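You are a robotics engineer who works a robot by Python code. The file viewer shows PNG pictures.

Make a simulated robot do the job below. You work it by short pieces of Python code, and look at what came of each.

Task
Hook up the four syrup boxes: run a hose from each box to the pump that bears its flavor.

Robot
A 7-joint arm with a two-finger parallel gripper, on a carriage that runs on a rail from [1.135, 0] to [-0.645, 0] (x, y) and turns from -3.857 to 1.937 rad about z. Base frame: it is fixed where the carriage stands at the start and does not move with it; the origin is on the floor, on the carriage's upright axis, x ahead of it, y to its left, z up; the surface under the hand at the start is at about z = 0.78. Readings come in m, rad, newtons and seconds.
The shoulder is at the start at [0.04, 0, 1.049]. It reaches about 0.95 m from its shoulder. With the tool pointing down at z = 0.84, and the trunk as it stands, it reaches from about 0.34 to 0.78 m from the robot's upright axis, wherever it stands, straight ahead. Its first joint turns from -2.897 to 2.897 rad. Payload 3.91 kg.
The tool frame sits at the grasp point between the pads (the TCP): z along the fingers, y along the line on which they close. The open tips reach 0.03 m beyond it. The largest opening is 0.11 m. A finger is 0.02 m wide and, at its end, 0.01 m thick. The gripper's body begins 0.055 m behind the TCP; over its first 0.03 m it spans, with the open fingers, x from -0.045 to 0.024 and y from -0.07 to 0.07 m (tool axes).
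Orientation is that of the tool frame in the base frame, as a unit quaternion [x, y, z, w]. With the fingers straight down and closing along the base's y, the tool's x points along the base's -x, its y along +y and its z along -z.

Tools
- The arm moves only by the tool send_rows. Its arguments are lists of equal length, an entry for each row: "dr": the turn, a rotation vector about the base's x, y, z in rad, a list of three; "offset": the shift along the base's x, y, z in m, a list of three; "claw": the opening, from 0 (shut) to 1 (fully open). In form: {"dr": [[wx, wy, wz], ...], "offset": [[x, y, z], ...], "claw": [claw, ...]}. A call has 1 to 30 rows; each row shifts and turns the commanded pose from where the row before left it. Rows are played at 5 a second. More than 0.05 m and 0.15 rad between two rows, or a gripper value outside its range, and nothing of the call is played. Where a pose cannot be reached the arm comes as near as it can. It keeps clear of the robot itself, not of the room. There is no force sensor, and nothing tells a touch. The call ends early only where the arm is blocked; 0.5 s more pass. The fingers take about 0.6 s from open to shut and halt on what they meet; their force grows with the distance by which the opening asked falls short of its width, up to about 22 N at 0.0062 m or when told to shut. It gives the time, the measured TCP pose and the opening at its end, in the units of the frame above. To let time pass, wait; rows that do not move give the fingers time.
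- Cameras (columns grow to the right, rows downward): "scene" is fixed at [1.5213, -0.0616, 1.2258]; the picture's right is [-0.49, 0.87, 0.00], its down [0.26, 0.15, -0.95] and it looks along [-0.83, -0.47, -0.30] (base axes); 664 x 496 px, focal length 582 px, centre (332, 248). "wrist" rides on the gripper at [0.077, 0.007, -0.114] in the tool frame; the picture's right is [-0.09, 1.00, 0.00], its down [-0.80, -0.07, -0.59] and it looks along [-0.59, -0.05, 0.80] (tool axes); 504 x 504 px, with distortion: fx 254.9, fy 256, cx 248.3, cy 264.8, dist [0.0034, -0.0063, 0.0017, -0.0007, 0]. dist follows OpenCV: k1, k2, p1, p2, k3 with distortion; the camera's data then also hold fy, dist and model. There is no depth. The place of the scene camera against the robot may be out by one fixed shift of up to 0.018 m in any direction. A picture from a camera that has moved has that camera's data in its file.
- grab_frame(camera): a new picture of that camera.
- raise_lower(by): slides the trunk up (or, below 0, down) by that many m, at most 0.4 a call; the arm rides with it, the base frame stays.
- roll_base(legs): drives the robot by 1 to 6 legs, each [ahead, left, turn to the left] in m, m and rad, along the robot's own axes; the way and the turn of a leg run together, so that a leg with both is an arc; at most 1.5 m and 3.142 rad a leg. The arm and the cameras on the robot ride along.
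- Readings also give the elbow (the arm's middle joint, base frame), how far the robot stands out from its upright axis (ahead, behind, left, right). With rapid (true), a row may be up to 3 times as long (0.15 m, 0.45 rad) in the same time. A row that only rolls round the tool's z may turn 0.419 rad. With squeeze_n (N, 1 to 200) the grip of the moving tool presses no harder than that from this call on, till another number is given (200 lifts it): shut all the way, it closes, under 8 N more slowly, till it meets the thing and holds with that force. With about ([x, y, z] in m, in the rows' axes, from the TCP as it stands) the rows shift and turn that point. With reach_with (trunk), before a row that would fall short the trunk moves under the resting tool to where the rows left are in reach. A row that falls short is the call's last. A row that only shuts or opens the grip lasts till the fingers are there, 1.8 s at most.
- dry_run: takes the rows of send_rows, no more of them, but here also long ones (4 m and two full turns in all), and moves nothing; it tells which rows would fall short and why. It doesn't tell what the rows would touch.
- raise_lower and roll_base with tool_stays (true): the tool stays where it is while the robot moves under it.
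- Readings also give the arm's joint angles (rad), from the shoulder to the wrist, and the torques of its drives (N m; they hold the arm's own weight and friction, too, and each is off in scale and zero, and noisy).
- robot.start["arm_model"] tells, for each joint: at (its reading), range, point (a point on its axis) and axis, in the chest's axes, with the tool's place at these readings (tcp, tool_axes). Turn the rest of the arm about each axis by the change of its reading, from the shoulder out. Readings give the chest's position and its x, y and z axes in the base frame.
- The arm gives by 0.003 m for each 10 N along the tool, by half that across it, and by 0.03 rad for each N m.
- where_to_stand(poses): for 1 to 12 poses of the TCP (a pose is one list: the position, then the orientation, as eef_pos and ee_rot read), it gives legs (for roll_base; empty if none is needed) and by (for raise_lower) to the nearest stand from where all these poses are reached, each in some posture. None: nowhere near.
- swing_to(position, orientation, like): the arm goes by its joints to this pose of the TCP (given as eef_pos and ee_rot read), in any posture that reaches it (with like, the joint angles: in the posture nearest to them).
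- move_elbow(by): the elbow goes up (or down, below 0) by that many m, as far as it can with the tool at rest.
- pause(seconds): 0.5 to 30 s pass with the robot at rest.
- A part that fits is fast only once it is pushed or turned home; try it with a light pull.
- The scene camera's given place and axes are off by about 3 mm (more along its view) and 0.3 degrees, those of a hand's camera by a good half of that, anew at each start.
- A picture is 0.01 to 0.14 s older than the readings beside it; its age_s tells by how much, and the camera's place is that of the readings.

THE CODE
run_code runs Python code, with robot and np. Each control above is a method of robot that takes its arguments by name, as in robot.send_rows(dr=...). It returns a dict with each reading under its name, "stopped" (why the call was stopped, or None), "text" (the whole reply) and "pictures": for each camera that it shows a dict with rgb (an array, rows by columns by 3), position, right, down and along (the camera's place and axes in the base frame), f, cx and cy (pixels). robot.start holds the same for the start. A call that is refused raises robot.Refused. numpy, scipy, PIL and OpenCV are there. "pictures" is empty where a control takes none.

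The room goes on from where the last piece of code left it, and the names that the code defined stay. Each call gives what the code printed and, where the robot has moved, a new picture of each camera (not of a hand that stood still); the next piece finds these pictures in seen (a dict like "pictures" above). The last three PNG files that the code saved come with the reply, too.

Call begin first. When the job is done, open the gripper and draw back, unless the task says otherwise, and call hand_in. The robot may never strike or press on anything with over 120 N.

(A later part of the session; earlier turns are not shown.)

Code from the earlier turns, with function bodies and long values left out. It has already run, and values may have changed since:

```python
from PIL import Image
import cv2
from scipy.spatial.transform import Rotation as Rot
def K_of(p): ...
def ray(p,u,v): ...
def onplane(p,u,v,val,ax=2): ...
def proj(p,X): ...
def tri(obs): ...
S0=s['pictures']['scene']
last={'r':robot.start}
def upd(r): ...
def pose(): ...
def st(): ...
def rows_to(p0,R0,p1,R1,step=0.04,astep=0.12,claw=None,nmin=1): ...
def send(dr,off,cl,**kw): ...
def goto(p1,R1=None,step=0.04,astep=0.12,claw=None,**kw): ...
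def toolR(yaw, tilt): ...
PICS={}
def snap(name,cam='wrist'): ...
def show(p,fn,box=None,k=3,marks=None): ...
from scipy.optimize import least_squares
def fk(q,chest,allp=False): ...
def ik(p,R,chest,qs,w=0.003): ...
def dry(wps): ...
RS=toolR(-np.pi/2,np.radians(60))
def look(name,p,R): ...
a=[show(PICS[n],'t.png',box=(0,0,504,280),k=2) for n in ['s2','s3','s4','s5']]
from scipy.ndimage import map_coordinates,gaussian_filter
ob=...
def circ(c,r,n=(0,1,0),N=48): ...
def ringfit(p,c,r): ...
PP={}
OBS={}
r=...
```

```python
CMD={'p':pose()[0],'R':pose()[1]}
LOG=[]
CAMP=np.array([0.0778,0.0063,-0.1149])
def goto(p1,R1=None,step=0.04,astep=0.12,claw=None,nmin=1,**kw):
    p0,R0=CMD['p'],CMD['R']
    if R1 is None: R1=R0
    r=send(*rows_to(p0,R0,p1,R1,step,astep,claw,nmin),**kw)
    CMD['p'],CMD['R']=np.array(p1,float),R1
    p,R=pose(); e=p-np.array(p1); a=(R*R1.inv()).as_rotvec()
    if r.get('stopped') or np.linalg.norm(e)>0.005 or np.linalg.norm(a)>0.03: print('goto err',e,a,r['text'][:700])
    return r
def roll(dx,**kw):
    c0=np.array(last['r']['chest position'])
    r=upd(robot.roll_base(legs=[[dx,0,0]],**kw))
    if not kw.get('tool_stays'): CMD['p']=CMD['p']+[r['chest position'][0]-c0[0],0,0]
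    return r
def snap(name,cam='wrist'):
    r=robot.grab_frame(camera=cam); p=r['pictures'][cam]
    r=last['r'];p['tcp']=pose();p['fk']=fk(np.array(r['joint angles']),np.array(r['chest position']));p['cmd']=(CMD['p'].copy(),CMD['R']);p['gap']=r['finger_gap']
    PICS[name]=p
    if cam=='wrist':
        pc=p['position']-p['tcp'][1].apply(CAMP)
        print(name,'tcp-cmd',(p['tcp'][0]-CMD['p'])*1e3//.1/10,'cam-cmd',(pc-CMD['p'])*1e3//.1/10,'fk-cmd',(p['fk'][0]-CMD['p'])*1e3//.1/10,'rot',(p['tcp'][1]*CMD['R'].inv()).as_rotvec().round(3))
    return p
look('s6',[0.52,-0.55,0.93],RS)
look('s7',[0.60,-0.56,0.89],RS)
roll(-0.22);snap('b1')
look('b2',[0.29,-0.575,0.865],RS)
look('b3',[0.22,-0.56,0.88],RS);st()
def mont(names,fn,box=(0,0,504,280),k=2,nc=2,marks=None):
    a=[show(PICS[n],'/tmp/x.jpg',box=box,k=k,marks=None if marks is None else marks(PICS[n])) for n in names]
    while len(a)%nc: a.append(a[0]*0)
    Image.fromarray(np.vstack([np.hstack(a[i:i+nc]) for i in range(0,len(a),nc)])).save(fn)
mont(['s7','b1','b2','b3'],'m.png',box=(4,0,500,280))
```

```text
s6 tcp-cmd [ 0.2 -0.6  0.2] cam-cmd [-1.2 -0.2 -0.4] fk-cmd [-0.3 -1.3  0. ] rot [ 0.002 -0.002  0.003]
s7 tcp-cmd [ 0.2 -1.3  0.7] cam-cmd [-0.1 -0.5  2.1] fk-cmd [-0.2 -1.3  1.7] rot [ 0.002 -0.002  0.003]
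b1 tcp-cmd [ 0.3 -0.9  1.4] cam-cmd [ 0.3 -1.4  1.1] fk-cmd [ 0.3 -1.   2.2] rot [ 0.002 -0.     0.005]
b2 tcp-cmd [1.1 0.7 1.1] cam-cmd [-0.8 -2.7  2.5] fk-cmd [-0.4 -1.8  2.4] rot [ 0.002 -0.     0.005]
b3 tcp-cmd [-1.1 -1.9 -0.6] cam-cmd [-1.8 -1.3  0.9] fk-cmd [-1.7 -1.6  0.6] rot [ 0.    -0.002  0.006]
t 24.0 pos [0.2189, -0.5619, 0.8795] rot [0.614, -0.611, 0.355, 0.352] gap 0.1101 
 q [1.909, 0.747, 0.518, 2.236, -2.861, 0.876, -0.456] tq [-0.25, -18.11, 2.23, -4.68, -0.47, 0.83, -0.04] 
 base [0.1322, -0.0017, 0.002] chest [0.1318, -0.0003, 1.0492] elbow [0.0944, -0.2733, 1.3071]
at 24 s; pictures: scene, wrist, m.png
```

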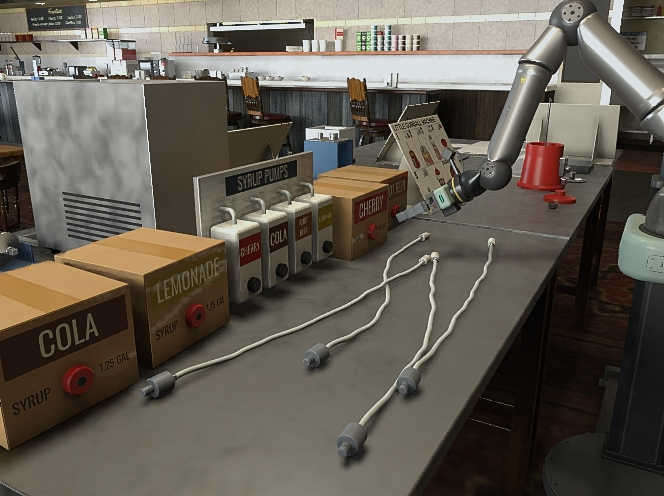

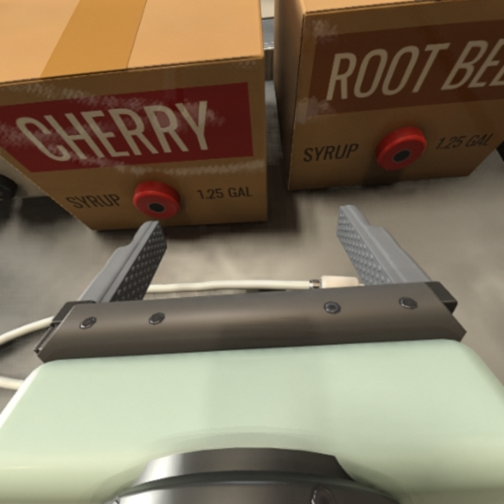

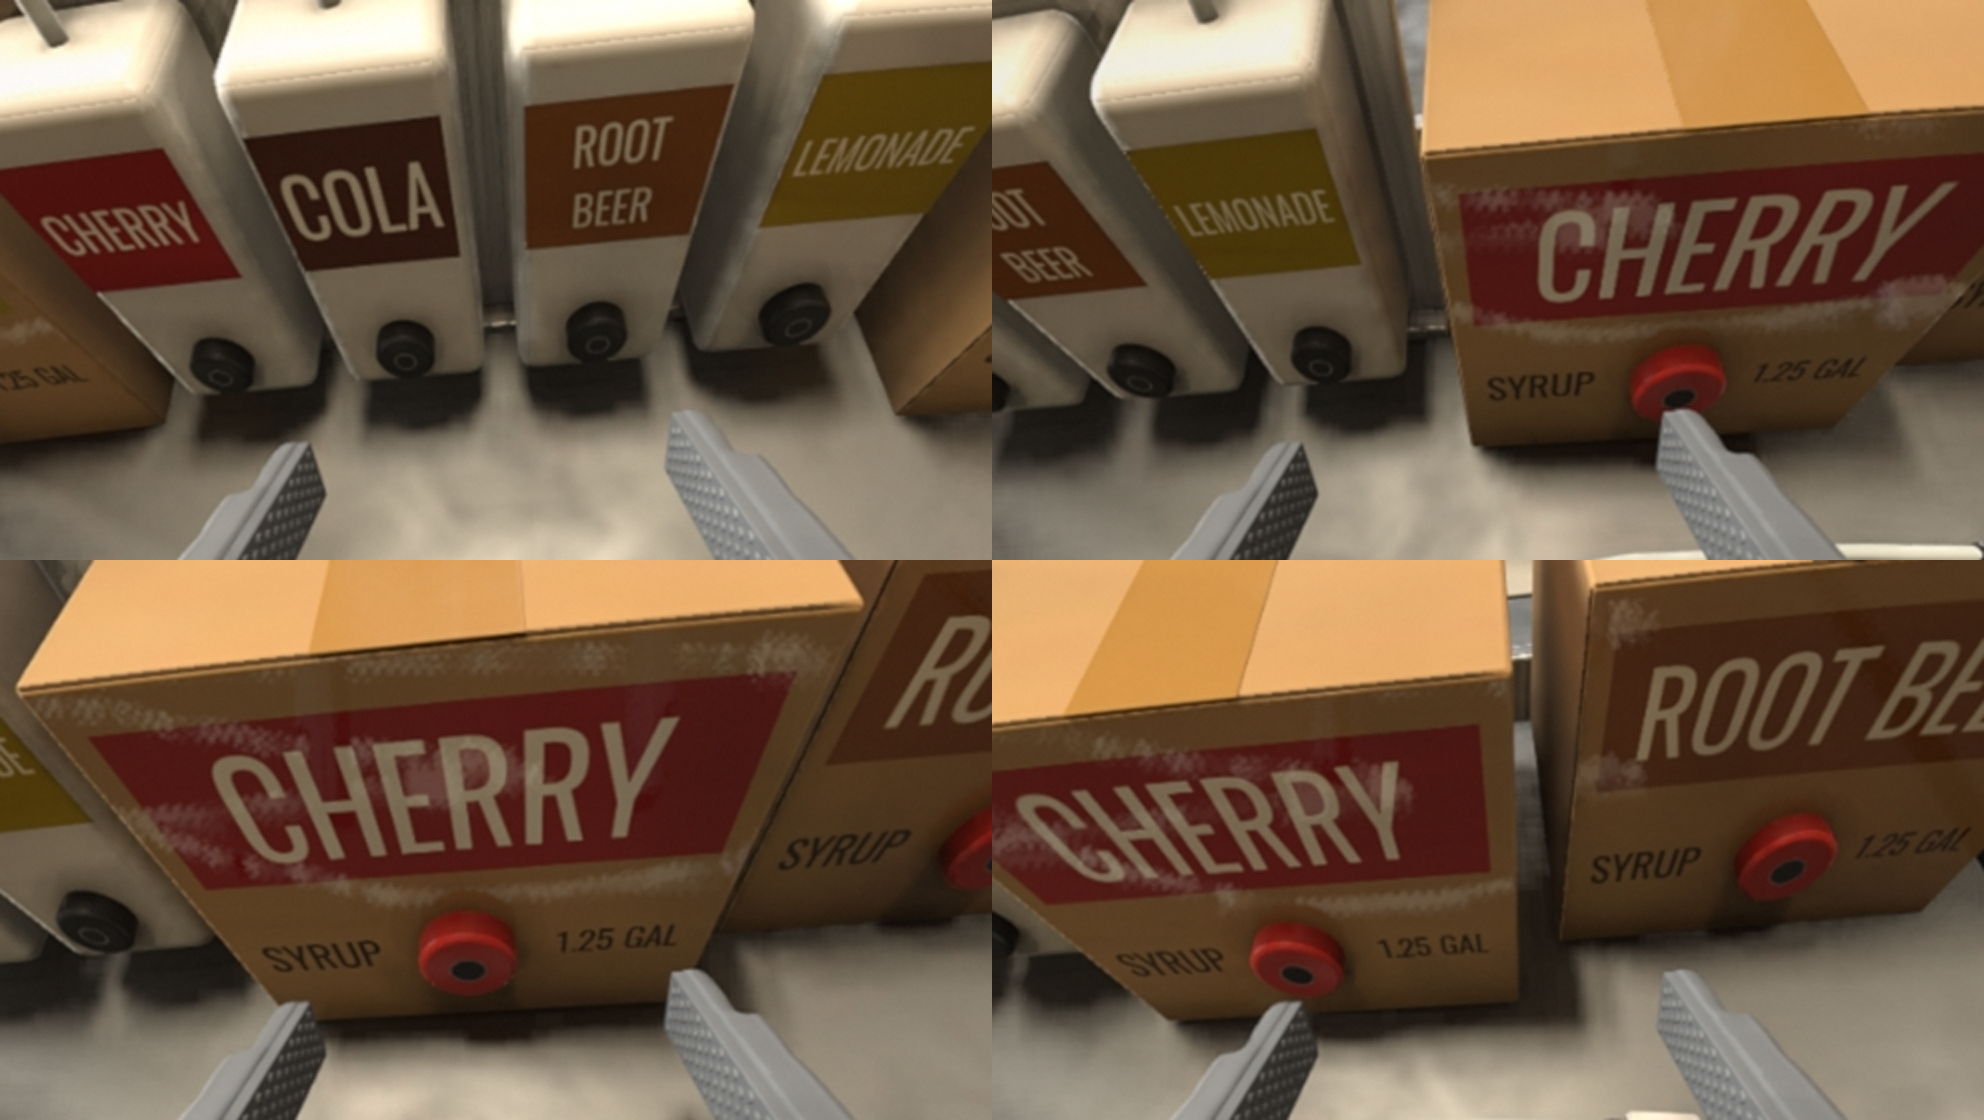

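```python
look('b4',[0.35,-0.56,0.88],RS)
roll(-0.2);snap('b5')
look('b6',[0.085,-0.59,0.865],RS)
look('b7',[0.02,-0.57,0.88],RS)
goto([0.16,-0.54,0.93],RS)
roll(0.65);snap('b8')
look('b9',[0.88,-0.60,0.865],RS)
look('b10',[0.95,-0.575,0.885],RS)
goto([0.95,-0.56,0.90],RS)
roll(0.2);snap('b11')
look('b12',[1.09,-0.59,0.87],RS)
look('b13',[1.02,-0.575,0.885],RS)
st()
mont(['b4','b5','b6','b7'],'m1.png',box=(4,0,500,280))
mont(['b8','b9','b10','b11','b12','b13'],'m2.png',box=(4,0,500,280))
```

```text
b4 tcp-cmd [-0.2 -1.1  1. ] cam-cmd [-1.2 -2.5  1.1] fk-cmd [-1.5 -0.8 -0.3] rot [ 0.    -0.002  0.006]
b5 tcp-cmd [-0.8 -1.2  1. ] cam-cmd [-1.4 -0.5  1.4] fk-cmd [-1.2 -2.6  1. ] rot [ 0.002 -0.003  0.005]
b6 tcp-cmd [ 0.5 -1.2  1. ] cam-cmd [ 0.2 -1.7  2.3] fk-cmd [ 0.1 -1.4  1.3] rot [ 0.    -0.002  0.006]
b7 tcp-cmd [-1.7 -1.7  1. ] cam-cmd [-1.  -0.8  0.5] fk-cmd [-0.5 -1.   1. ] rot [ 0.    -0.002  0.006]
b8 tcp-cmd [-1.3 -3.   0. ] cam-cmd [-0.6 -2.3 -0.3] fk-cmd [-0.4 -2.4 -0.4] rot [ 0.    -0.003  0.003]
b9 tcp-cmd [-0.1 -2.1  0.3] cam-cmd [ 1.2 -2.7  1.1] fk-cmd [ 2.  -2.3  0.9] rot [ 0.    -0.003  0.003]
b10 tcp-cmd [-0.6 -1.8  1.9] cam-cmd [-0.1 -3.   2.4] fk-cmd [-0.6 -2.4  1.3] rot [ 0.    -0.003  0.003]
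b11 tcp-cmd [-0.3 -1.4 -0.3] cam-cmd [-0.4 -2.2  0.2] fk-cmd [ 0.  -2.7  1. ] rot [-0.    -0.001  0.001]
b12 tcp-cmd [ 1.1 -1.8  0.3] cam-cmd [ 0.9 -0.6  1. ] fk-cmd [ 0.9  0.4 -0.4] rot [ 0.    -0.003  0.003]
b13 tcp-cmd [-0.6 -2.1  1.6] cam-cmd [-0.8 -2.7  1.3] fk-cmd [-0.1 -0.6  1.1] rot [ 0.    -0.003  0.003]
t 43.3 pos [1.0194, -0.5771, 0.8866] rot [0.613, -0.612, 0.355, 0.352] gap 0.1101 
 q [1.55, 0.806, 0.541, 2.044, -2.454, 0.927, -0.614] tq [-0.22, -19.85, 2.55, -5.59, -0.59, 0.74, -0.05] 
 base [0.7734, 0.0021, -0.003] chest [0.7775, 0.0006, 1.0484] elbow [0.8437, -0.2966, 1.288]
at 43 s; pictures: scene, wrist, m1.png, m2.png
```

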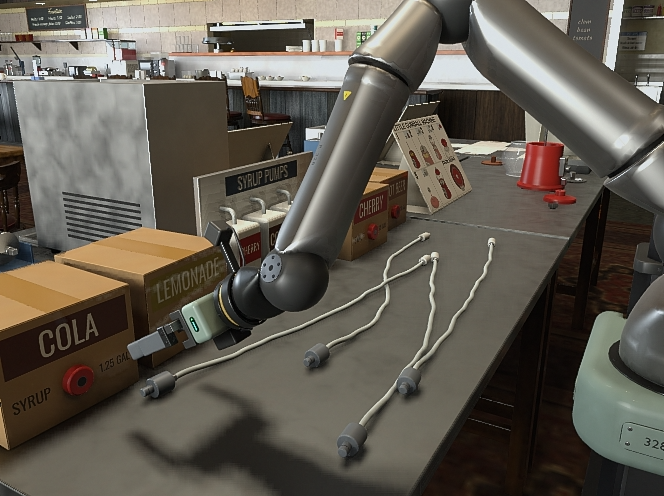

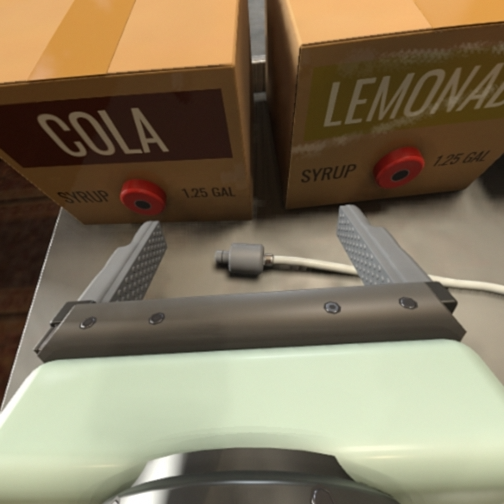

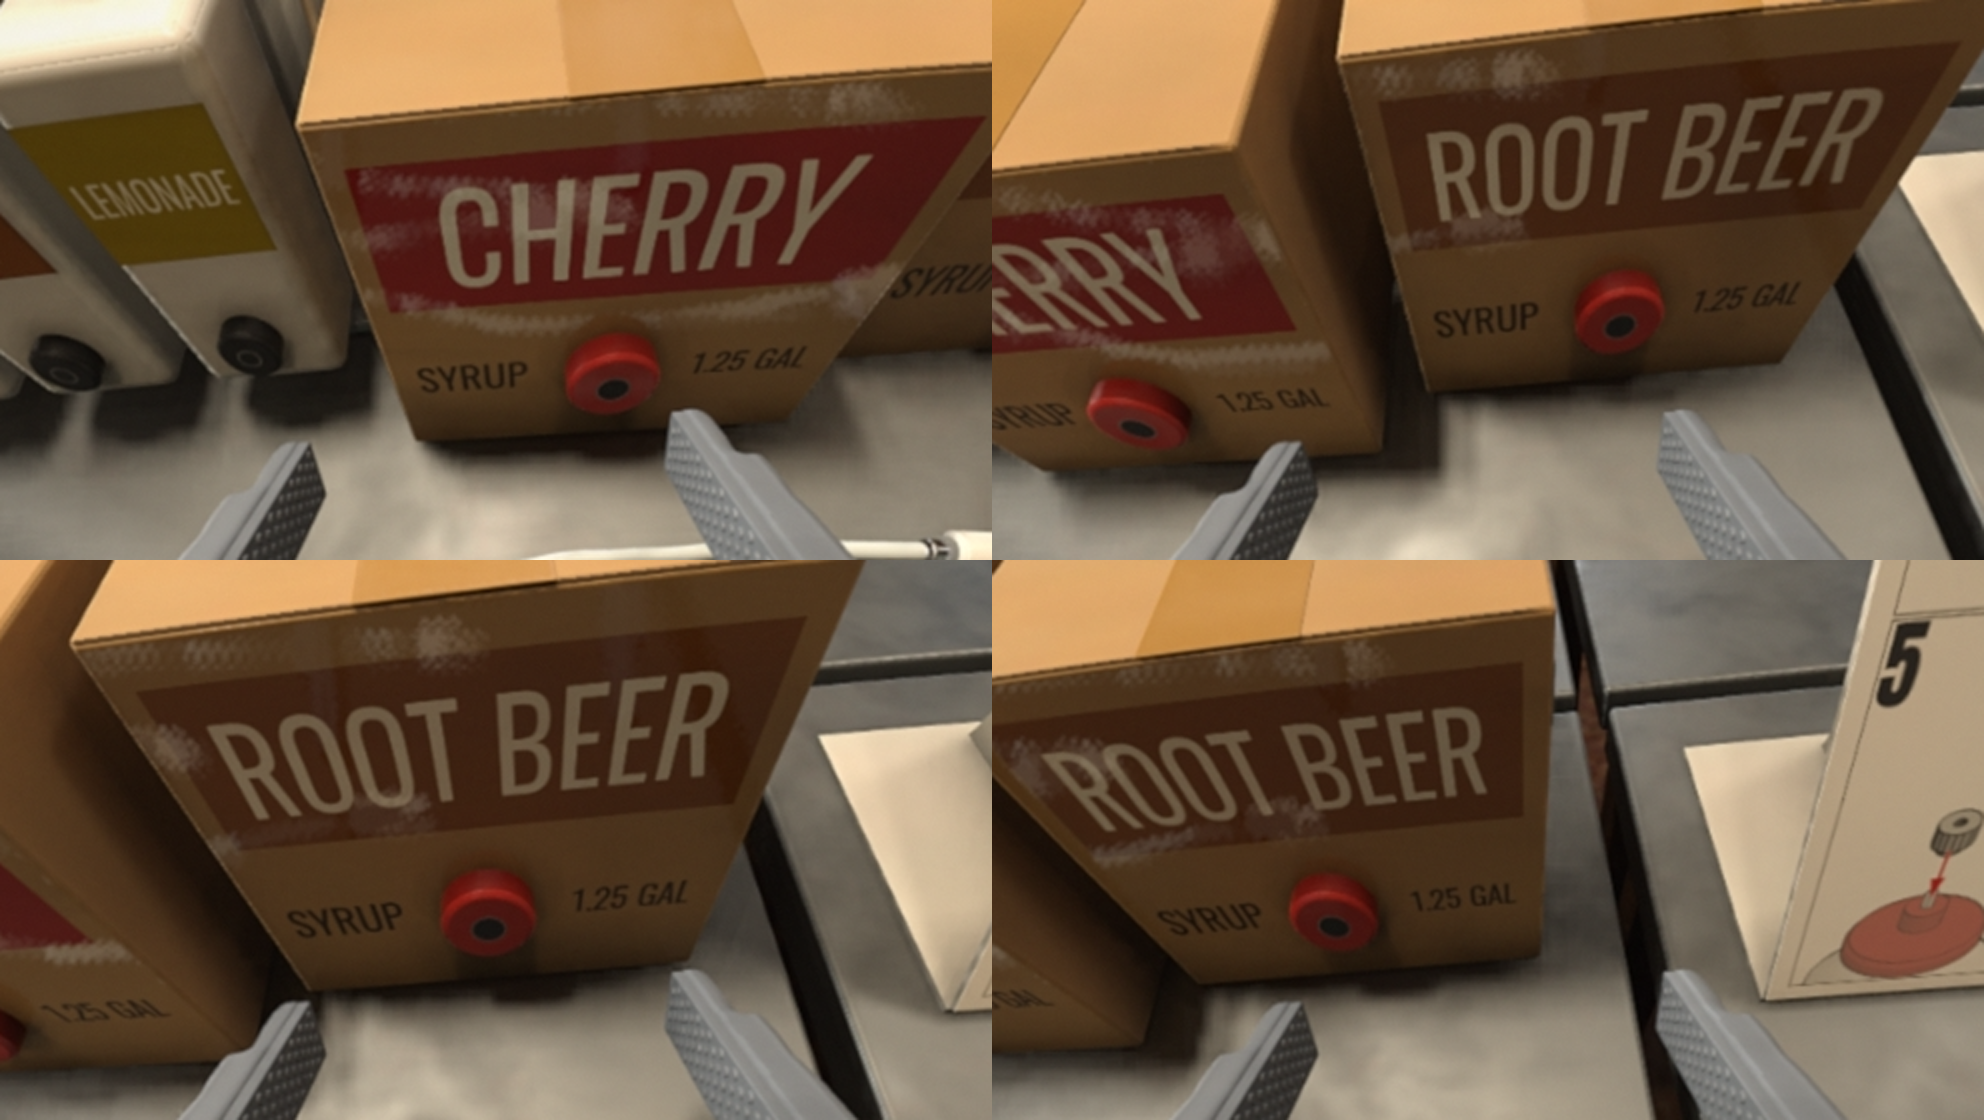

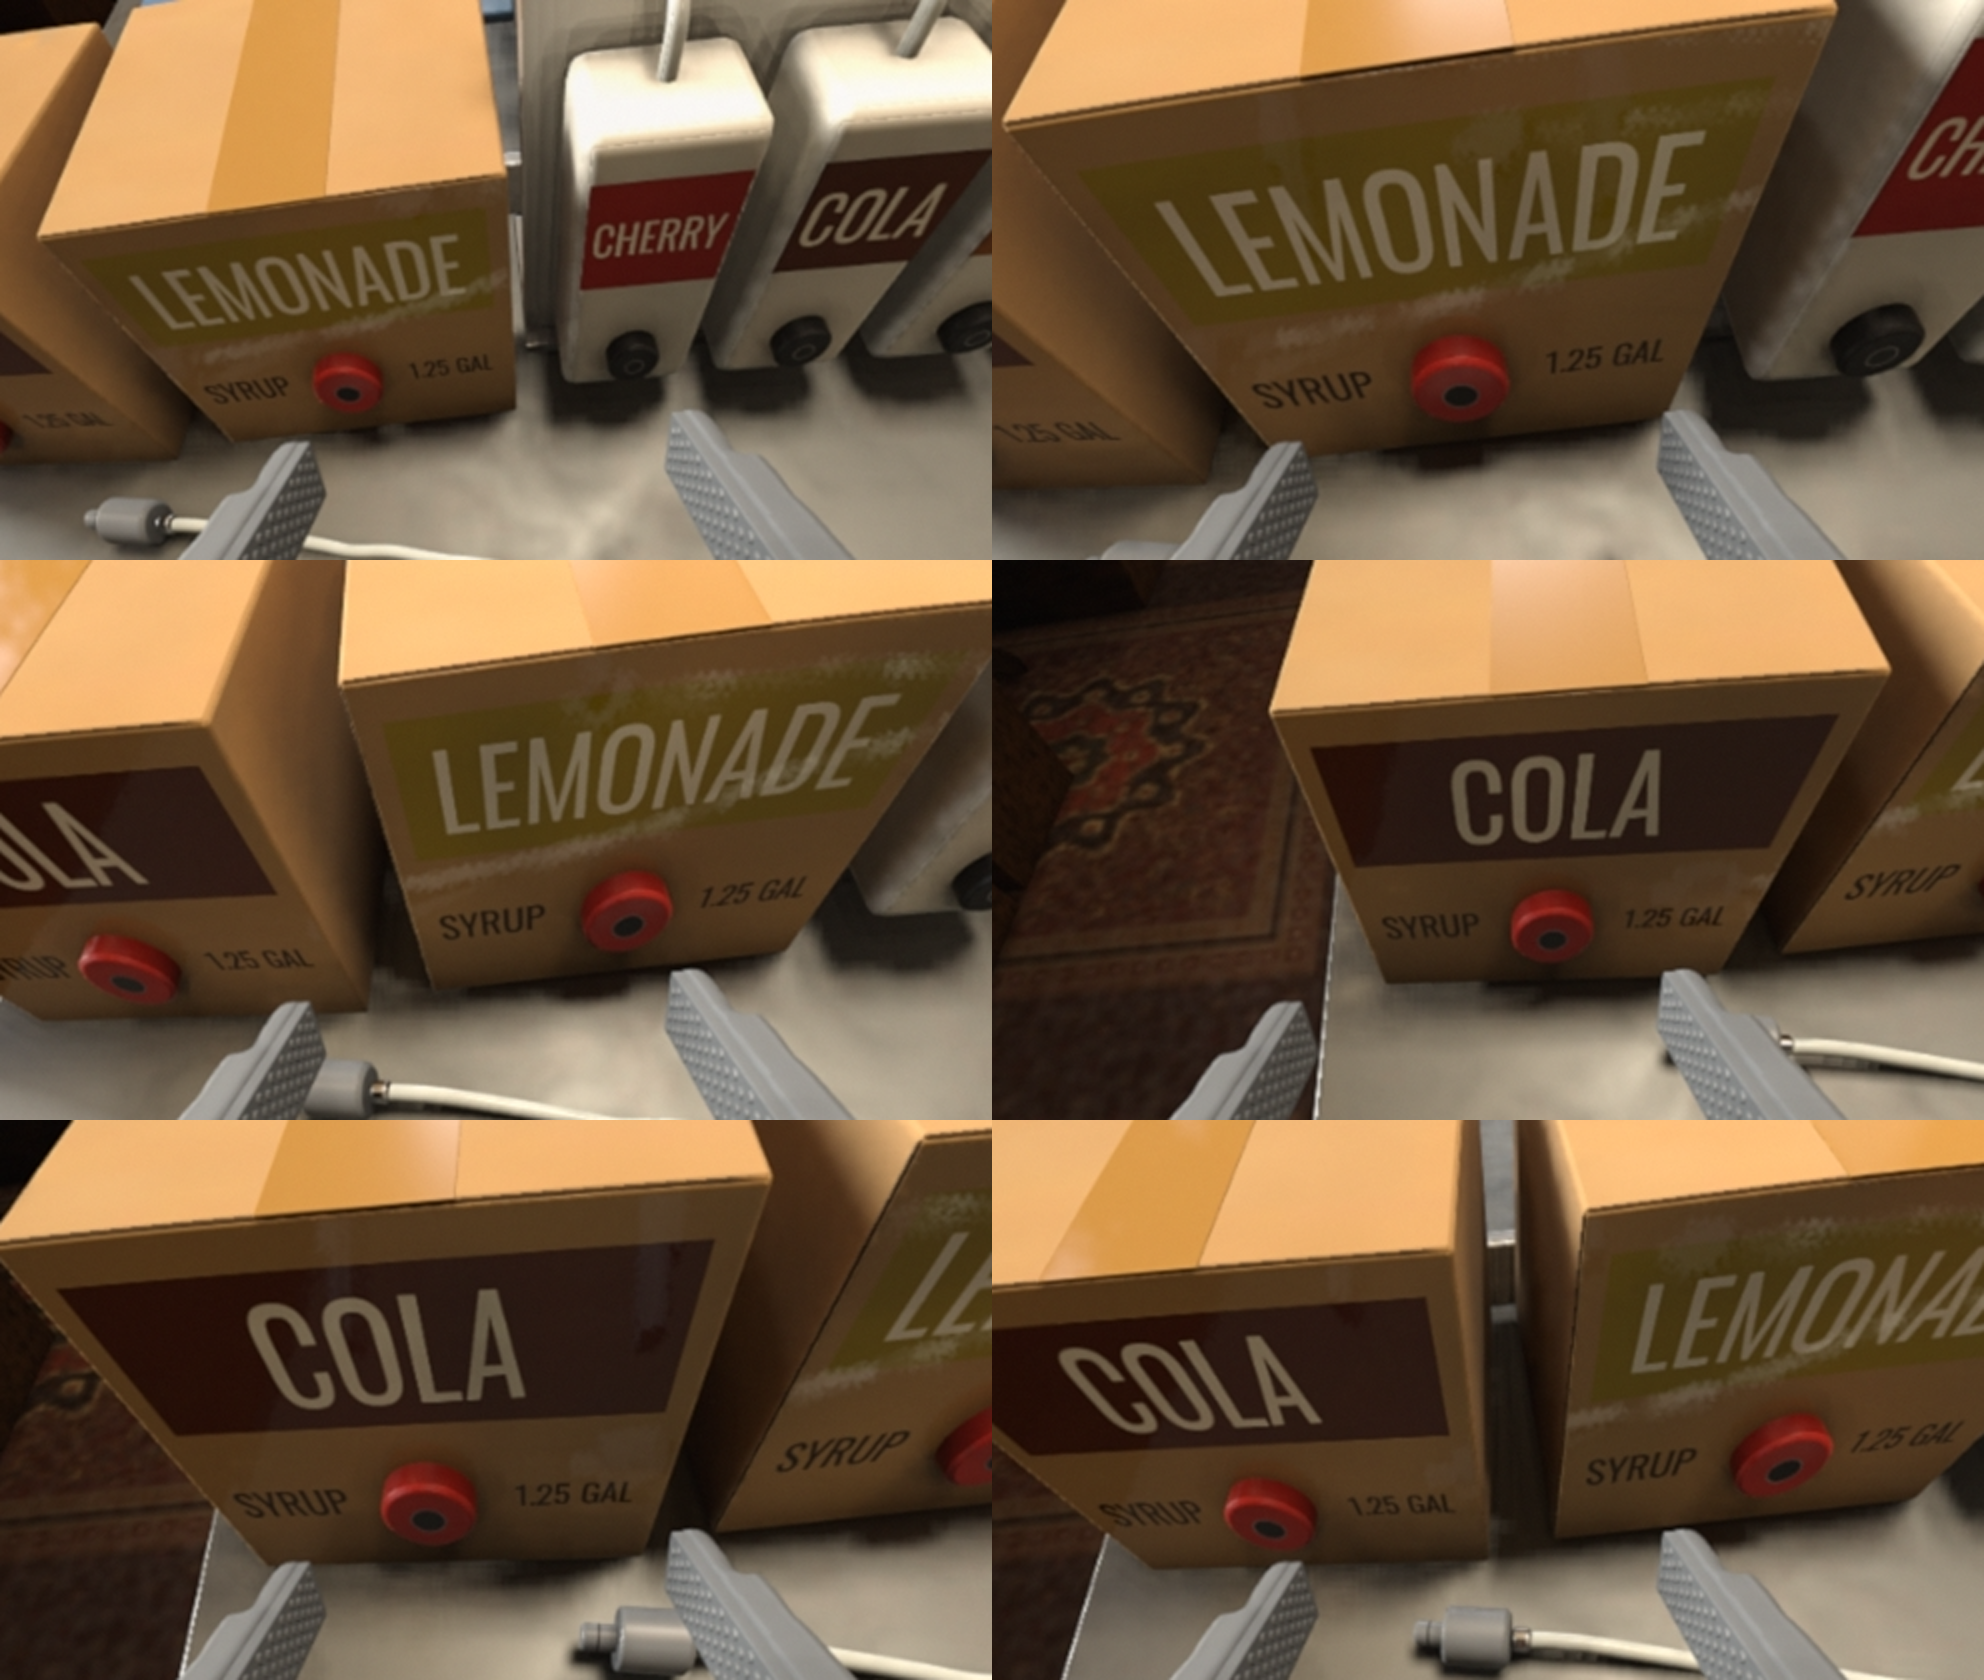

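```python
def camR(p): return Rot.from_matrix(np.stack([p['right'],p['down'],p['along']],1))
names=[n for n in PICS if n!='a1']
for n in names:
    if 'fk' not in PICS[n]: PICS[n]['fk']=None
CAMR=Rot.concatenate([PICS[n]['tcp'][1].inv()*camR(PICS[n]) for n in names]).mean()
CAMP=np.mean([PICS[n]['tcp'][1].inv().apply(PICS[n]['position']-PICS[n]['tcp'][0]) for n in names],0)
print(CAMP,CAMR.as_matrix())
def fuse(p):
    Rs=[p['tcp'][1],camR(p)*CAMR.inv()];w=[1,1.5]
    if p.get('fk') is not None: Rs.append(p['fk'][1]);w.append(1)
    R=Rot.concatenate(Rs).mean(w)
    ps=[p['tcp'][0],p['position']-R.apply(CAMP)]
    if p.get('fk') is not None: ps.append(p['fk'][0])
    return np.mean(ps,0),R
def withpose(p,t,R):
    q=dict(p);M=(R*CAMR).as_matrix();q['position']=t+R.apply(CAMP);q['right'],q['down'],q['along']=M.T;q['T']=(t,R);return q
F={n:withpose(PICS[n],*fuse(PICS[n])) for n in names}
for n in names:
    p=PICS[n]
    if p['fk'] is not None: print(n,((p['fk'][1]*p['tcp'][1].inv()).as_rotvec()*1e3).round(1),((camR(p)*CAMR.inv()*p['tcp'][1].inv()).as_rotvec()*1e3).round(1))
def mp(X,Y): return ((X%992)/2+4-.25,(Y%560)/2-.25)
raw={'Bcherry':dict(b1=(1679,397),b2=(468,971),b3=(1297,974),b4=(613,388),b5=(1137,429)),
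'Brb':dict(b3=(1786,871),b5=(1619,326),b6=(488,929),b7=(1333,927)),
'Blem':dict(b8=(347,394),b9=(1460,396),b10=(627,925),b13=(1783,1471)),
'Bcola':dict(b10=(126,984),b11=(1552,940),b12=(428,1521),b13=(1269,1530)),
'cherryBL':dict(b1=(1474,445),b3=(1174,1020),b4=(417,440)),'cherryBR':dict(b1=(1835,426),b3=(1518,1000),b4=(788,421),b5=(1382,452)),
'cherryTL':dict(b1=(1424,154),b2=(18,692),b4=(298,125)),'cherryTR':dict(b2=(863,604),b3=(1510,673),b5=(1238,148)),
'rbBL':dict(b3=(1562,939),b5=(1428,390),b6=(310,990),b7=(1199,984)),'rbBR':dict(b3=(1920,911),b5=(1781,362),b6=(690,960),b7=(1540,956)),'rbTL':dict(b3=(1593,586),b5=(1340,58),b6=(72,645)),
'lemBL':dict(b8=(232,440),b10=(436,988),b11=(1785,952),b12=(716,1531),b13=(1556,1537)),'lemBR':dict(b8=(516,409),b10=(786,950),b13=(1905,1501)),
'lemTL':dict(b8=(40,238),b9=(1004,125),b10=(341,685),b13=(1586,1214)),'lemTR':dict(b8=(506,174),b9=(1836,6)),
'colaBL':dict(b11=(1388,982),b13=(1155,1568),b10=(43,1018)),'colaBR':dict(b10=(366,1010),b11=(1722,974),b12=(644,1553),b13=(1487,1558)),'colaTR':dict(b10=(205,724),b11=(1890,671),b12=(772,1180),b13=(1452,1252))}
def holecen(p,u,v,rad=11):
    im=p['rgb'].astype(float);x0,y0=int(round(u)),int(round(v))
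    w=im[y0-rad:y0+rad+1,x0-rad:x0+rad+1];red=w[...,0]-w[...,2]
    red=cv2.resize(red,None,fx=8,fy=8,interpolation=cv2.INTER_CUBIC)
    c=red[rad*8:rad*8+8,rad*8:rad*8+8].mean();hi=np.percentile(red,55)
    m=(red<(c+hi)/2).astype(np.uint8);n,l,stt,cen=cv2.connectedComponentsWithStats(m);k=l[rad*8+4,rad*8+4]
    return (cen[k]+.5)/8-.5+[x0-rad,y0-rad]
PTS={}
for k,o in raw.items():
    o={n:np.array(mp(*xy)) for n,xy in o.items()}
    if k[0]=='B': o={n:holecen(F[n],*uv) for n,uv in o.items()}
    OBS[k]=o
for k in ['cherry','cola','rb','lem']:
    for n in ['s1','s2','s3','s4','s5','s6','s7','b1','b2','b4','b8','b9']:
        uv=proj(F[n],PP[k])
        if 15<uv[0]<490 and 10<uv[1]<215 and (n[0]=='s' or abs(uv[0]-250)<215): 
            OBS['P'+k][n]=ringfit(F[n],PP[k],0.0048)[0]
for k,o in OBS.items():
    X,e=tri([(F[n],*uv) for n,uv in o.items()]);PTS[k]=X;print(k,X,list(o),np.array(e).tolist())
```

```text
[ 0.0782  0.0064 -0.1149] [[-0.0879 -0.8007 -0.5925]
 [ 0.9961 -0.0712 -0.0516]
 [-0.0008 -0.5948  0.8039]]
s6 [-0.3 -0.1  0.2] [0.3 0.2 2.1]
s7 [-0.4 -0.  -0.4] [-1.3 -0.2  1.9]
b1 [ 0.5 -1.5 -0.2] [-0.2 -0.7 -1.1]
b2 [ 0.8 -2.3 -0.9] [ 1.3 -3.  -0.3]
b3 [ 1.7  0.2 -2.6] [ 0.4 -0.9 -0.4]
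b4 [ 2.7 -0.2 -3.1] [ 0.9 -0.7 -1.5]
b5 [-0.2  2.  -0.8] [-1.4  0.5  0.1]
b6 [ 2.6  0.8 -2. ] [ 0.9  0.4 -0.4]
b7 [ 1.8 -1.2 -2.5] [ 2.4 -1.1  1.9]
b8 [ 2.2  2.7 -0. ] [ 0.4  1.2 -4. ]
b9 [-0.1  0.4  1.2] [ 1.4 -0.7 -1.5]
b10 [0.7 1.6 0. ] [-0.3  1.2 -1.5]
b11 [ 2.7 -0.9  1.3] [1.2 1.1 1.9]
b12 [ 2.3  0.6 -1.1] [ 1.5  0.6 -1.4]
b13 [ 1.8  1.7 -0.4] [ 0.6  0.1 -2.3]
Pcherry [ 0.7303 -0.6712  0.8308] ['s1', 's2', 's3', 's4', 's6', 's7', 'b8', 'b9'] [[0.2, 0.2], [0.0, -0.1], [-1.2, 0.0], [0.5, 1.0], [-0.0, -0.1], [0.4, 0.0], [0.3, -0.9], [-0.4, 0.1]]
Pcola [ 0.6403 -0.6715  0.8303] ['s1', 's2', 's3', 's4', 's5', 's6', 's7', 'b8'] [[0.0, 0.2], [-0.1, -0.1], [-0.7, -0.0], [0.7, 1.0], [-0.6, -0.1], [0.1, -0.2], [0.3, 0.1], [0.2, -0.7]]
Prb [ 0.5501 -0.6717  0.8301] ['s1', 's2', 's3', 's4', 's5', 's6', 's7', 'b1'] [[0.1, -0.1], [-0.4, 0.0], [-0.0, -0.1], [0.4, 0.8], [-0.6, -0.5], [0.2, -0.2], [0.0, -0.1], [-0.0, 0.2]]
Plem [ 0.4595 -0.6718  0.8298] ['s1', 's4', 's5', 's6', 's7', 'b1', 'b2', 'b4'] [[0.0, 0.2], [0.0, 0.8], [-0.5, -0.6], [0.2, -0.3], [-0.3, 0.0], [0.4, 0.1], [-0.7, -0.3], [0.3, 0.1]]
Bcherry [ 0.2986 -0.6358  0.8315] ['b1', 'b2', 'b3', 'b4', 'b5'] [[-0.3, -2.8], [0.5, 0.6], [-0.0, 0.6], [0.2, 0.8], [-0.1, 0.9]]
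Brb [ 0.0854 -0.6703  0.8314] ['b3', 'b5', 'b6', 'b7'] [[0.1, -0.5], [-0.2, 0.0], [0.1, 0.0], [0.1, 0.4]]
Blem [ 0.8891 -0.6692  0.8307] ['b8', 'b9', 'b10', 'b13'] [[-0.3, -0.5], [0.4, -0.1], [-0.0, 0.5], [-0.1, 0.3]]
Bcola [ 1.1156 -0.6603  0.8316] ['b10', 'b11', 'b12', 'b13'] [[-0.0, 0.4], [-0.2, -0.1], [0.3, -0.8], [-0.0, 0.4]]
cherryBL [ 0.3918 -0.6548  0.7786] ['b1', 'b3', 'b4'] [[-0.3, 0.5], [-0.2, -0.6], [0.4, 0.1]]
cherryBR [ 0.2037 -0.6469  0.7827] ['b1', 'b3', 'b4', 'b5'] [[0.0, 0.7], [0.4, 0.1], [-0.2, -0.5], [-0.3, -0.3]]
cherryTL [ 0.3916 -0.6512  0.9305] ['b1', 'b2', 'b4'] [[0.1, 0.8], [-0.3, -1.1], [-0.2, 0.2]]
cherryTR [ 0.2039 -0.6482  0.9291] ['b2', 'b3', 'b5'] [[-0.8, 1.2], [0.7, -0.4], [-0.6, -0.5]]
rbBL [ 0.1783 -0.682   0.7846] ['b3', 'b5', 'b6', 'b7'] [[-0.3, -0.1], [0.5, 0.3], [-0.1, 0.1], [-0.2, -0.3]]
rbBR [-0.0093 -0.6838  0.7819] ['b3', 'b5', 'b6', 'b7'] [[0.6, -0.3], [-0.4, 0.1], [-0.5, 0.2], [0.4, -0.0]]
rbTL [ 0.1789 -0.6834  0.9298] ['b3', 'b5', 'b6'] [[0.2, -0.2], [-0.2, 0.6], [0.0, -0.5]]
lemBL [ 0.983  -0.6778  0.7836] ['b8', 'b10', 'b11', 'b12', 'b13'] [[0.0, 0.1], [-0.4, 0.7], [-0.9, -0.1], [0.9, -1.0], [0.5, 0.1]]
lemBR [ 0.7946 -0.6885  0.7773] ['b8', 'b10', 'b13'] [[0.4, -0.1], [-1.9, 0.9], [1.7, -0.8]]
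lemTL [ 0.9835 -0.6789  0.9294] ['b8', 'b9', 'b10', 'b13'] [[-1.8, -1.0], [1.8, 1.0], [0.9, 0.8], [-0.2, 0.2]]
lemTR [ 0.7949 -0.6865  0.9291] ['b8', 'b9'] [[-0.4, -1.1], [0.1, 2.1]]
colaBL [ 1.2058 -0.6792  0.7843] ['b11', 'b13', 'b10'] [[0.0, -0.4], [-0.4, -0.2], [0.4, 0.6]]
colaBR [ 1.0202 -0.6664  0.7854] ['b10', 'b11', 'b12', 'b13'] [[-0.4, 0.6], [-0.5, -0.9], [0.4, -0.1], [0.6, 0.5]]
colaTR [ 1.0207 -0.6675  0.9297] ['b10', 'b11', 'b12', 'b13'] [[0.8, 0.9], [0.4, -0.2], [0.2, -1.6], [-0.6, 0.6]]
at 43 s; pictures: none, as the robot has not moved
```

```python
OBS['Bcherry'].pop('b1');PTS['Bcherry']=tri([(F[n],*uv) for n,uv in OBS['Bcherry'].items()])[0];print(PTS['Bcherry'])
def edgeyaw(p,A,B):
    g=p['rgb'].astype(float).mean(2);out=[]
    for t in np.linspace(.04,.96,60):
        uv=proj(p,A+(B-A)*t)
        if not(8<uv[0]<495 and 10<uv[1]<200): continue
        vs=uv[1]+np.arange(-7,7,.1);pr=map_coordinates(g,[vs,np.full_like(vs,uv[0])],order=3)
        d=np.gradient(gaussian_filter(pr,5));out.append(onplane(p,uv[0],vs[np.argmin(d)],0.93))
    out=np.array(out);c=np.polyfit(out[:,0],out[:,1],1);r=out[:,1]-np.polyval(c,out[:,0]);m=abs(r)<2*r.std();c=np.polyfit(out[m,0],out[m,1],1)
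    return np.degrees(np.arctan(c[0])).round(2),np.polyval(c,(A[0]+B[0])/2).round(4),len(out)
E={'cherry':(PTS['cherryTL'],PTS['cherryTR'],['b1','b2','b3','b4']),'rb':(PTS['rbTL'],np.array([-0.009,-0.685,.9295]),['b5','b6','b7']),'lem':(PTS['lemTL'],PTS['lemTR'],['b8','b9','b10']),'cola':(np.array([1.208,-0.68,.9295]),PTS['colaTR'],['b11','b12','b13'])}
for k,(A,B,ns) in E.items(): print(k,[edgeyaw(F[n],A,B) for n in ns])
show(F['b13'],'g.png',box=(200,225,300,295),k=12);
```

```text
[ 0.2988 -0.6366  0.8314]
cherry [(np.float64(-1.47), np.float64(-0.6515), 48), (np.float64(-1.49), np.float64(-0.6508), 60), (np.float64(-1.36), np.float64(-0.6502), 45), (np.float64(-1.52), np.float64(-0.6507), 56)]
rb [(np.float64(-0.07), np.float64(-0.6852), 29), (np.float64(-0.04), np.float64(-0.6844), 39), (np.float64(-0.03), np.float64(-0.6853), 53)]
lem [(np.float64(2.22), np.float64(-0.6815), 60), (np.float64(2.03), np.float64(-0.6834), 56), (np.float64(2.18), np.float64(-0.6843), 58)]
cola [(np.float64(-3.5), np.float64(-0.6739), 60), (np.float64(-3.68), np.float64(-0.6738), 60), (np.float64(-3.46), np.float64(-0.6755), 43)]
at 43 s; pictures: g.png
```

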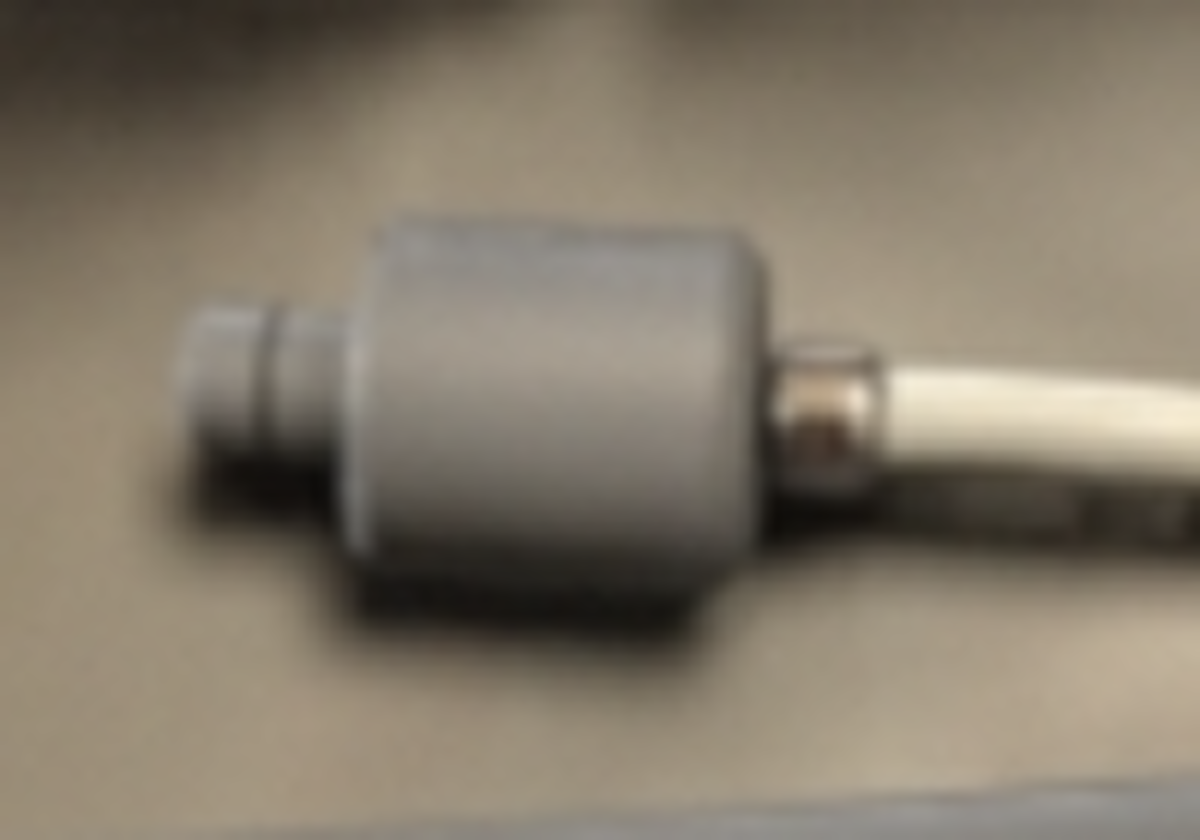

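```python
PORT={'Bcola':(PTS['Bcola'],-93.55),'Blem':(PTS['Blem'],-87.85),'Bcherry':(PTS['Bcherry'],-91.47),'Brb':(PTS['Brb'],-90.05)}
for k,x in zip(['cherry','cola','rb','lem'],[.7302,.6402,.5501,.4598]): PORT['P'+k]=(np.array([x,-0.6715,0.8303]),-90.)
DIM={'g':dict(R=.015,L=.032,r=.006,l=.014),'w':dict(R=.009,L=.03,r=.0045,l=.018)}
def adir(yaw,pit=0): return np.array([np.cos(yaw)*np.cos(pit),np.sin(yaw)*np.cos(pit),np.sin(pit)])
def sil(p,c,a,D):
    # c: centre of the body's front face; returns polylines (3D)
    o=p['position'];out=[]
    for s0,s1,r in [(-D['L'],0,D['R']),(0,D['l'],D['r'])]:
        v=o-c;v=v-a*(v@a);d=np.linalg.norm(v);v/=d;w=np.cross(a,v);ph=np.arccos(r/d)
        for sg in(1,-1):
            out.append(c+np.outer(np.linspace(s0,s1,12),a)+r*(np.cos(ph)*v+sg*np.sin(ph)*w))
        t=np.linspace(-ph,ph,16)
        for s_,sn in ((s0,-1),(s1,1)):
            if r==D['r'] and sn<0: continue
            vis=((o-c-a*s_)@a)*sn>0
            tt=np.linspace(0,2*np.pi,32) if vis else t
            out.append(c+a*s_+r*(np.outer(np.cos(tt),v)+np.outer(np.sin(tt),w)))
    return out
def overlay(p,c,a,D,half=45,k=7,extra=None,cen=None):
    u,v=proj(p,c-a*.008) if cen is None else cen;x0,y0=int(u)-half,int(v)-half
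    im=cv2.copyMakeBorder(p['rgb'],200,200,200,200,cv2.BORDER_CONSTANT)[y0+200:y0+200+2*half,x0+200:x0+200+2*half]
    A=cv2.resize(np.ascontiguousarray(im),None,fx=k,fy=k,interpolation=cv2.INTER_CUBIC)
    for L,col in [(l,(0,255,0)) for l in sil(p,c,a,D)]+[(l,(0,255,255)) for l in (extra or [])]:
        for uu,vv in np.atleast_2d(proj(p,L)): cv2.circle(A,(int(round((uu-x0+.5)*k-.5)),int(round((vv-y0+.5)*k-.5))),1,col,-1)
    return A
def savem(As,fn,nc=3):
    As=list(As)
    while len(As)%nc and len(As)>nc: As.append(As[0]*0)
    Image.fromarray(np.vstack([np.hstack(As[i:i+nc]) for i in range(0,len(As),nc)])).save(fn)
c=onplane(F['b13'],200+355/12,225+392/12,0.795);b=onplane(F['b13'],200+880/12,225+420/12,0.795);a=(c-b)/np.linalg.norm(c-b);print(c,a,np.degrees(np.arctan2(a[1],a[0])))
savem([overlay(F[n],c,a,DIM['g']) for n in ['b13','b12','b10','b8']]+[overlay(S0,c,a,DIM['g'])],'o.png')
```

```text
[ 1.043  -0.6194  0.795 ] [ 0.9907 -0.1361  0.    ] -7.8223258675957785
at 43 s; pictures: o.png
```

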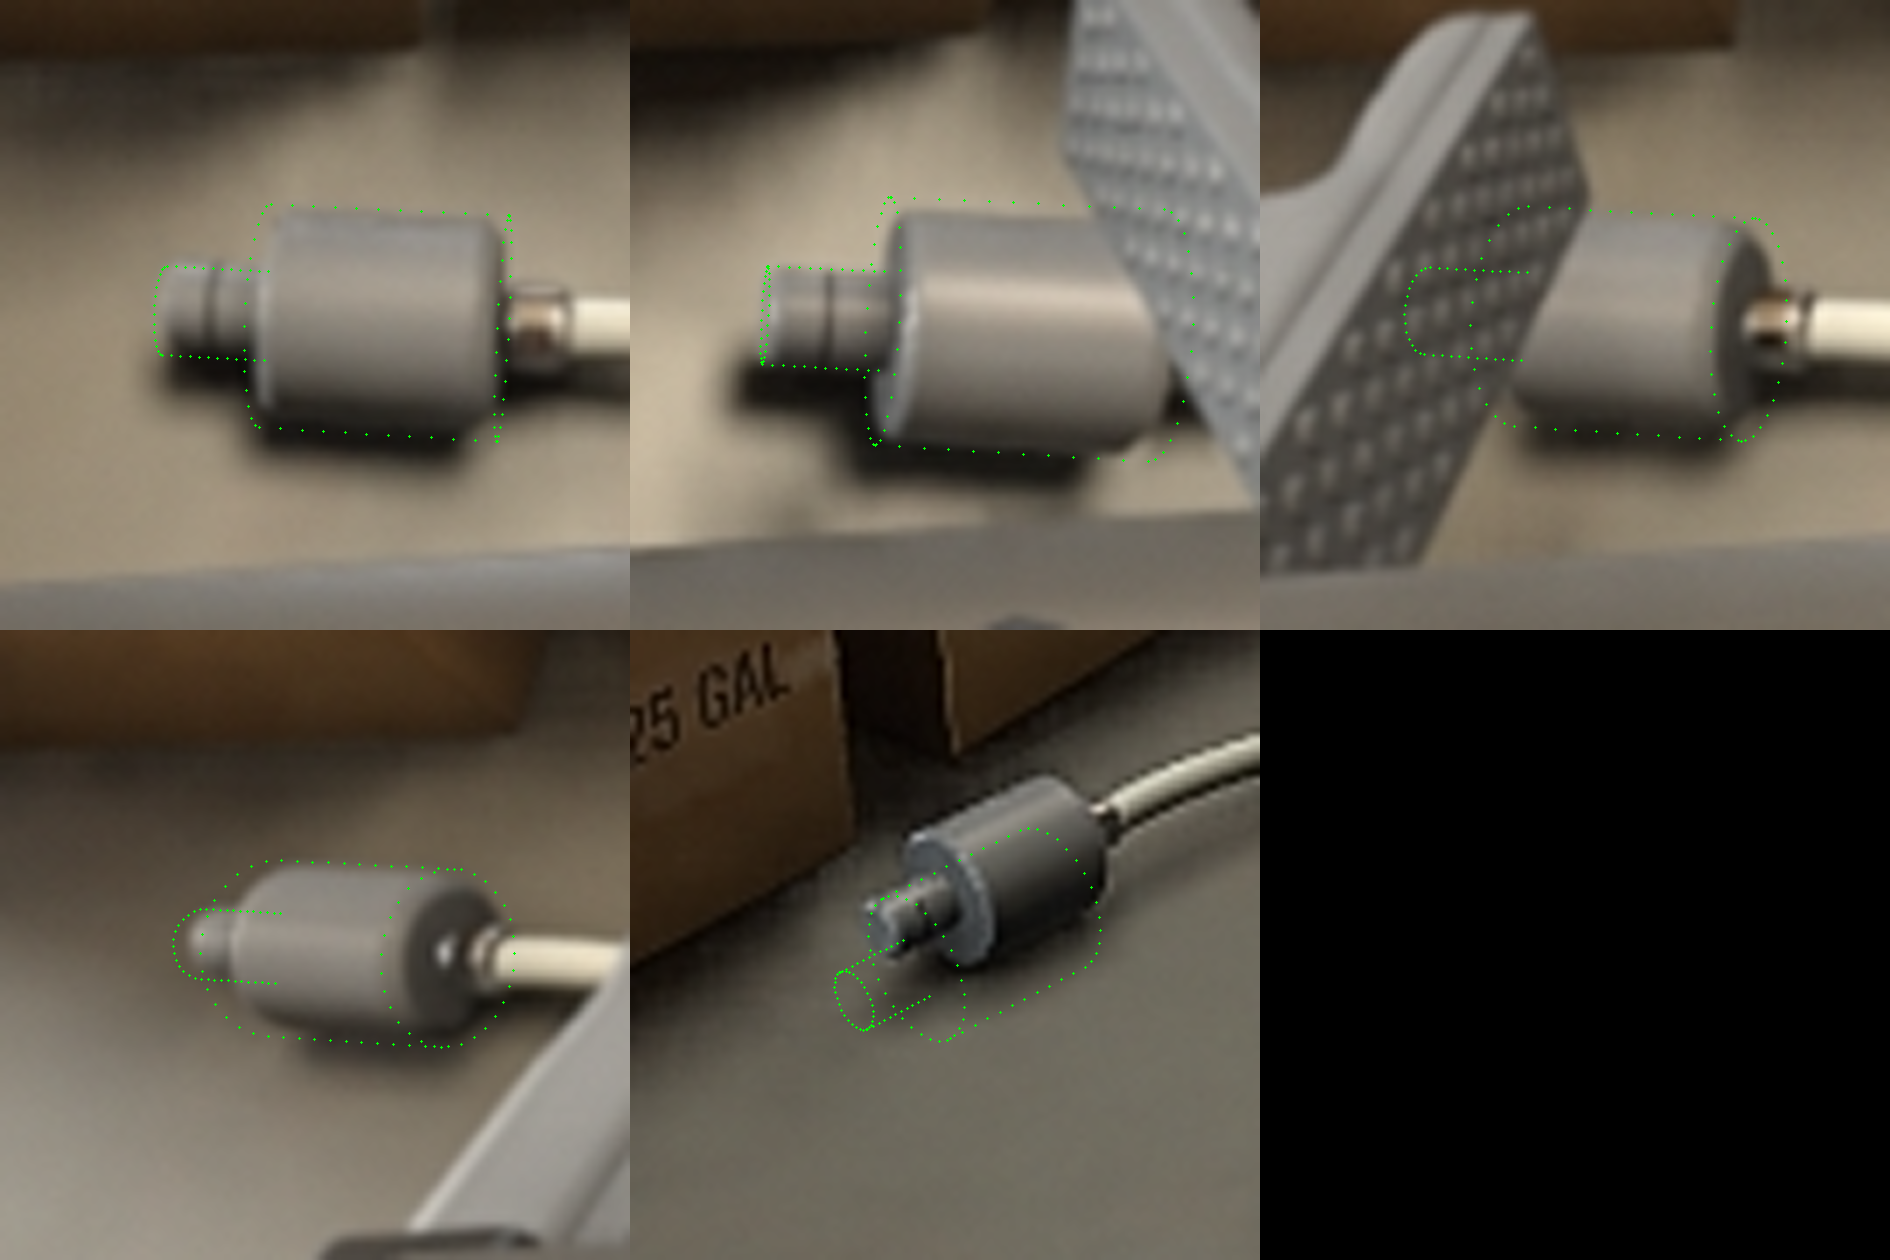

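```python
DIM['g']=dict(R=.014,L=.030,r=.0058,l=.015)
pairs=[(PTS['Bcola'],(248,1143)),(PTS['Blem'],(595,947)),(PTS['Bcherry'],(1123,695)),(PTS['Brb'],(1191,635)),(PTS['colaTR'],(388,853)),(PTS['lemTL'],(432,825)),(PTS['lemTR'],(675,722)),(PTS['cherryTL'],(1058,595)),(PTS['cherryTR'],(1165,552)),
(np.array([-0.009,-0.685,.9295]),(1222,513)),(np.array([1.0425,-0.6194,0.794])+0.015*a,(429,1180)),(np.r_[PTS['lemBL'][:2],.78],(458,1102)),(np.r_[PTS['cherryBL'][:2],.78],(1055,782))]
def mkS(x,p=S0):
    q=dict(p);R=Rot.from_rotvec(x[3:]);q['position']=S0['position']+x[:3]
    for k in('right','down','along'): q[k]=R.apply(S0[k])
    return q
f=lambda x:np.r_[np.concatenate([proj(mkS(x),X)-(np.array(uv)/3-1/3) for X,uv in pairs]),x[3:]/0.005*.5,x[:3]/0.012*.5]
so=least_squares(f,np.zeros(6));SX=so.x;print(SX,so.fun.round(1));SC=mkS(SX)
def scene(name):
    p=mkS(SX,robot.grab_frame(camera='scene')['pictures']['scene']);PICS[name]=p;return p
H={'A':[(530,1128),(600,1095),(700,1068),(800,1020),(900,982),(1000,937),(1100,880),(1160,845),(1262,790)],
'B':[(985,1040),(1060,1000),(1130,955),(1162,900),(1158,830),(1172,775),(1260,718)],
'C':[(1245,1102),(1300,1050),(1360,960),(1415,885),(1455,815),(1473,740)],
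'D':[(1085,1270),(1150,1200),(1220,1110),(1278,1040),(1298,930),(1295,850),(1305,782)]}
for k,v in H.items():
    P=np.array([onplane(SC,u/3-1/3,w/3-1/3,0.794 if i==0 else .785) for i,(u,w) in enumerate(v)]);print(k,P[:,:2].round(3).tolist(),np.linalg.norm(np.diff(P,axis=0),axis=1).sum())
for n,(u,v) in [('gB',(920,1090)),('gC',(1208,1168)),('gD',(1028,1357))]: print(n,'tip',onplane(SC,u/3-1/3,v/3-1/3,.794))
for u,v in [(1705,715),(1230,1480),(0,1440),(70,1485)]: print(onplane(SC,u/3,v/3,.78))
```

```text
[ 0.0111 -0.0011 -0.0086  0.0047  0.0018 -0.0018] [ 0.  -0.6  0.3  0.4  0.8 -0.2  0.4 -0.2 -0.2 -0.2 -0.1 -0.2 -0.1  0.4  0.1 -0.4 -0.1  0.5 -0.2 -0.6 -0.8 -0.2  1.2  0.8 -1.3  0.4  0.5  0.2 -0.2
  0.5 -0.  -0.4]
A [[1.001, -0.613], [0.948, -0.618], [0.901, -0.592], [0.83, -0.58], [0.762, -0.558], [0.678, -0.54], [0.564, -0.528], [0.485, -0.521], [0.338, -0.502]] 0.6785094733208195
B [[0.815, -0.472], [0.737, -0.468], [0.662, -0.46], [0.575, -0.478], [0.458, -0.534], [0.34, -0.576], [0.159, -0.573]] 0.6789998530644215
C [[0.809, -0.329], [0.727, -0.33], [0.6, -0.339], [0.468, -0.345], [0.32, -0.359], [0.129, -0.397]] 0.6844776939266515
D [[0.972, -0.334], [0.898, -0.339], [0.807, -0.343], [0.721, -0.344], [0.577, -0.386], [0.447, -0.436], [0.304, -0.48]] 0.691343795611099
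gB tip [ 0.8775 -0.473   0.794 ]
gC tip [ 0.8738 -0.3211  0.794 ]
gD tip [ 1.0336 -0.3278  0.794 ]
[-0.0621 -0.2411  0.78  ]
[ 1.0424 -0.2407  0.78  ]
[ 1.2462 -0.6395  0.78  ]
[ 1.2481 -0.5958  0.78  ]
at 43 s; pictures: none, as the robot has not moved
```

```python
def wsnap(name):
    p=snap(name);F[name]=withpose(p,*fuse(p));return F[name]
def look(name,p,R,**kw):
    goto(p,R,**kw); upd(robot.pause(seconds=0.5)); return wsnap(name)
# resync my copy of the commanded pose to the mean measured offset
CMD['p']=CMD['p']+np.array([0,-0.0018,0.0008]);CMD['R']=Rot.from_rotvec([0.001,-0.002,0.003])*CMD['R']
goto([0.95,-0.52,0.97],toolR(np.radians(-120),np.radians(35)))
Rh=Rot.from_rotvec([-np.radians(8),0,0])*toolR(np.radians(168),0)
print(Rh.apply([0,0,1]))
p=look('h1',[0.87,-0.57,0.90],Rh,claw=0.35);st()
```

```text
[-0.     -0.1392 -0.9903]
h1 tcp-cmd [-1.   0.6  0.8] cam-cmd [1.6 0.7 1.8] fk-cmd [0.1 2.2 0.1] rot [0.003 0.002 0.   ]
t 49.0 pos [0.8691, -0.5693, 0.9008] rot [0.104, 0.992, -0.068, 0.006] gap 0.038 
 q [1.927, 0.749, 0.639, 1.698, -0.653, 0.768, -0.78] tq [-0.13, -20.09, 2.96, -7.87, -0.18, -0.13, -0.05] 
 base [0.7734, 0.0021, -0.003] chest [0.7775, 0.0007, 1.0494] elbow [0.7381, -0.2715, 1.3082]
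at 49 s; pictures: scene, wrist
```

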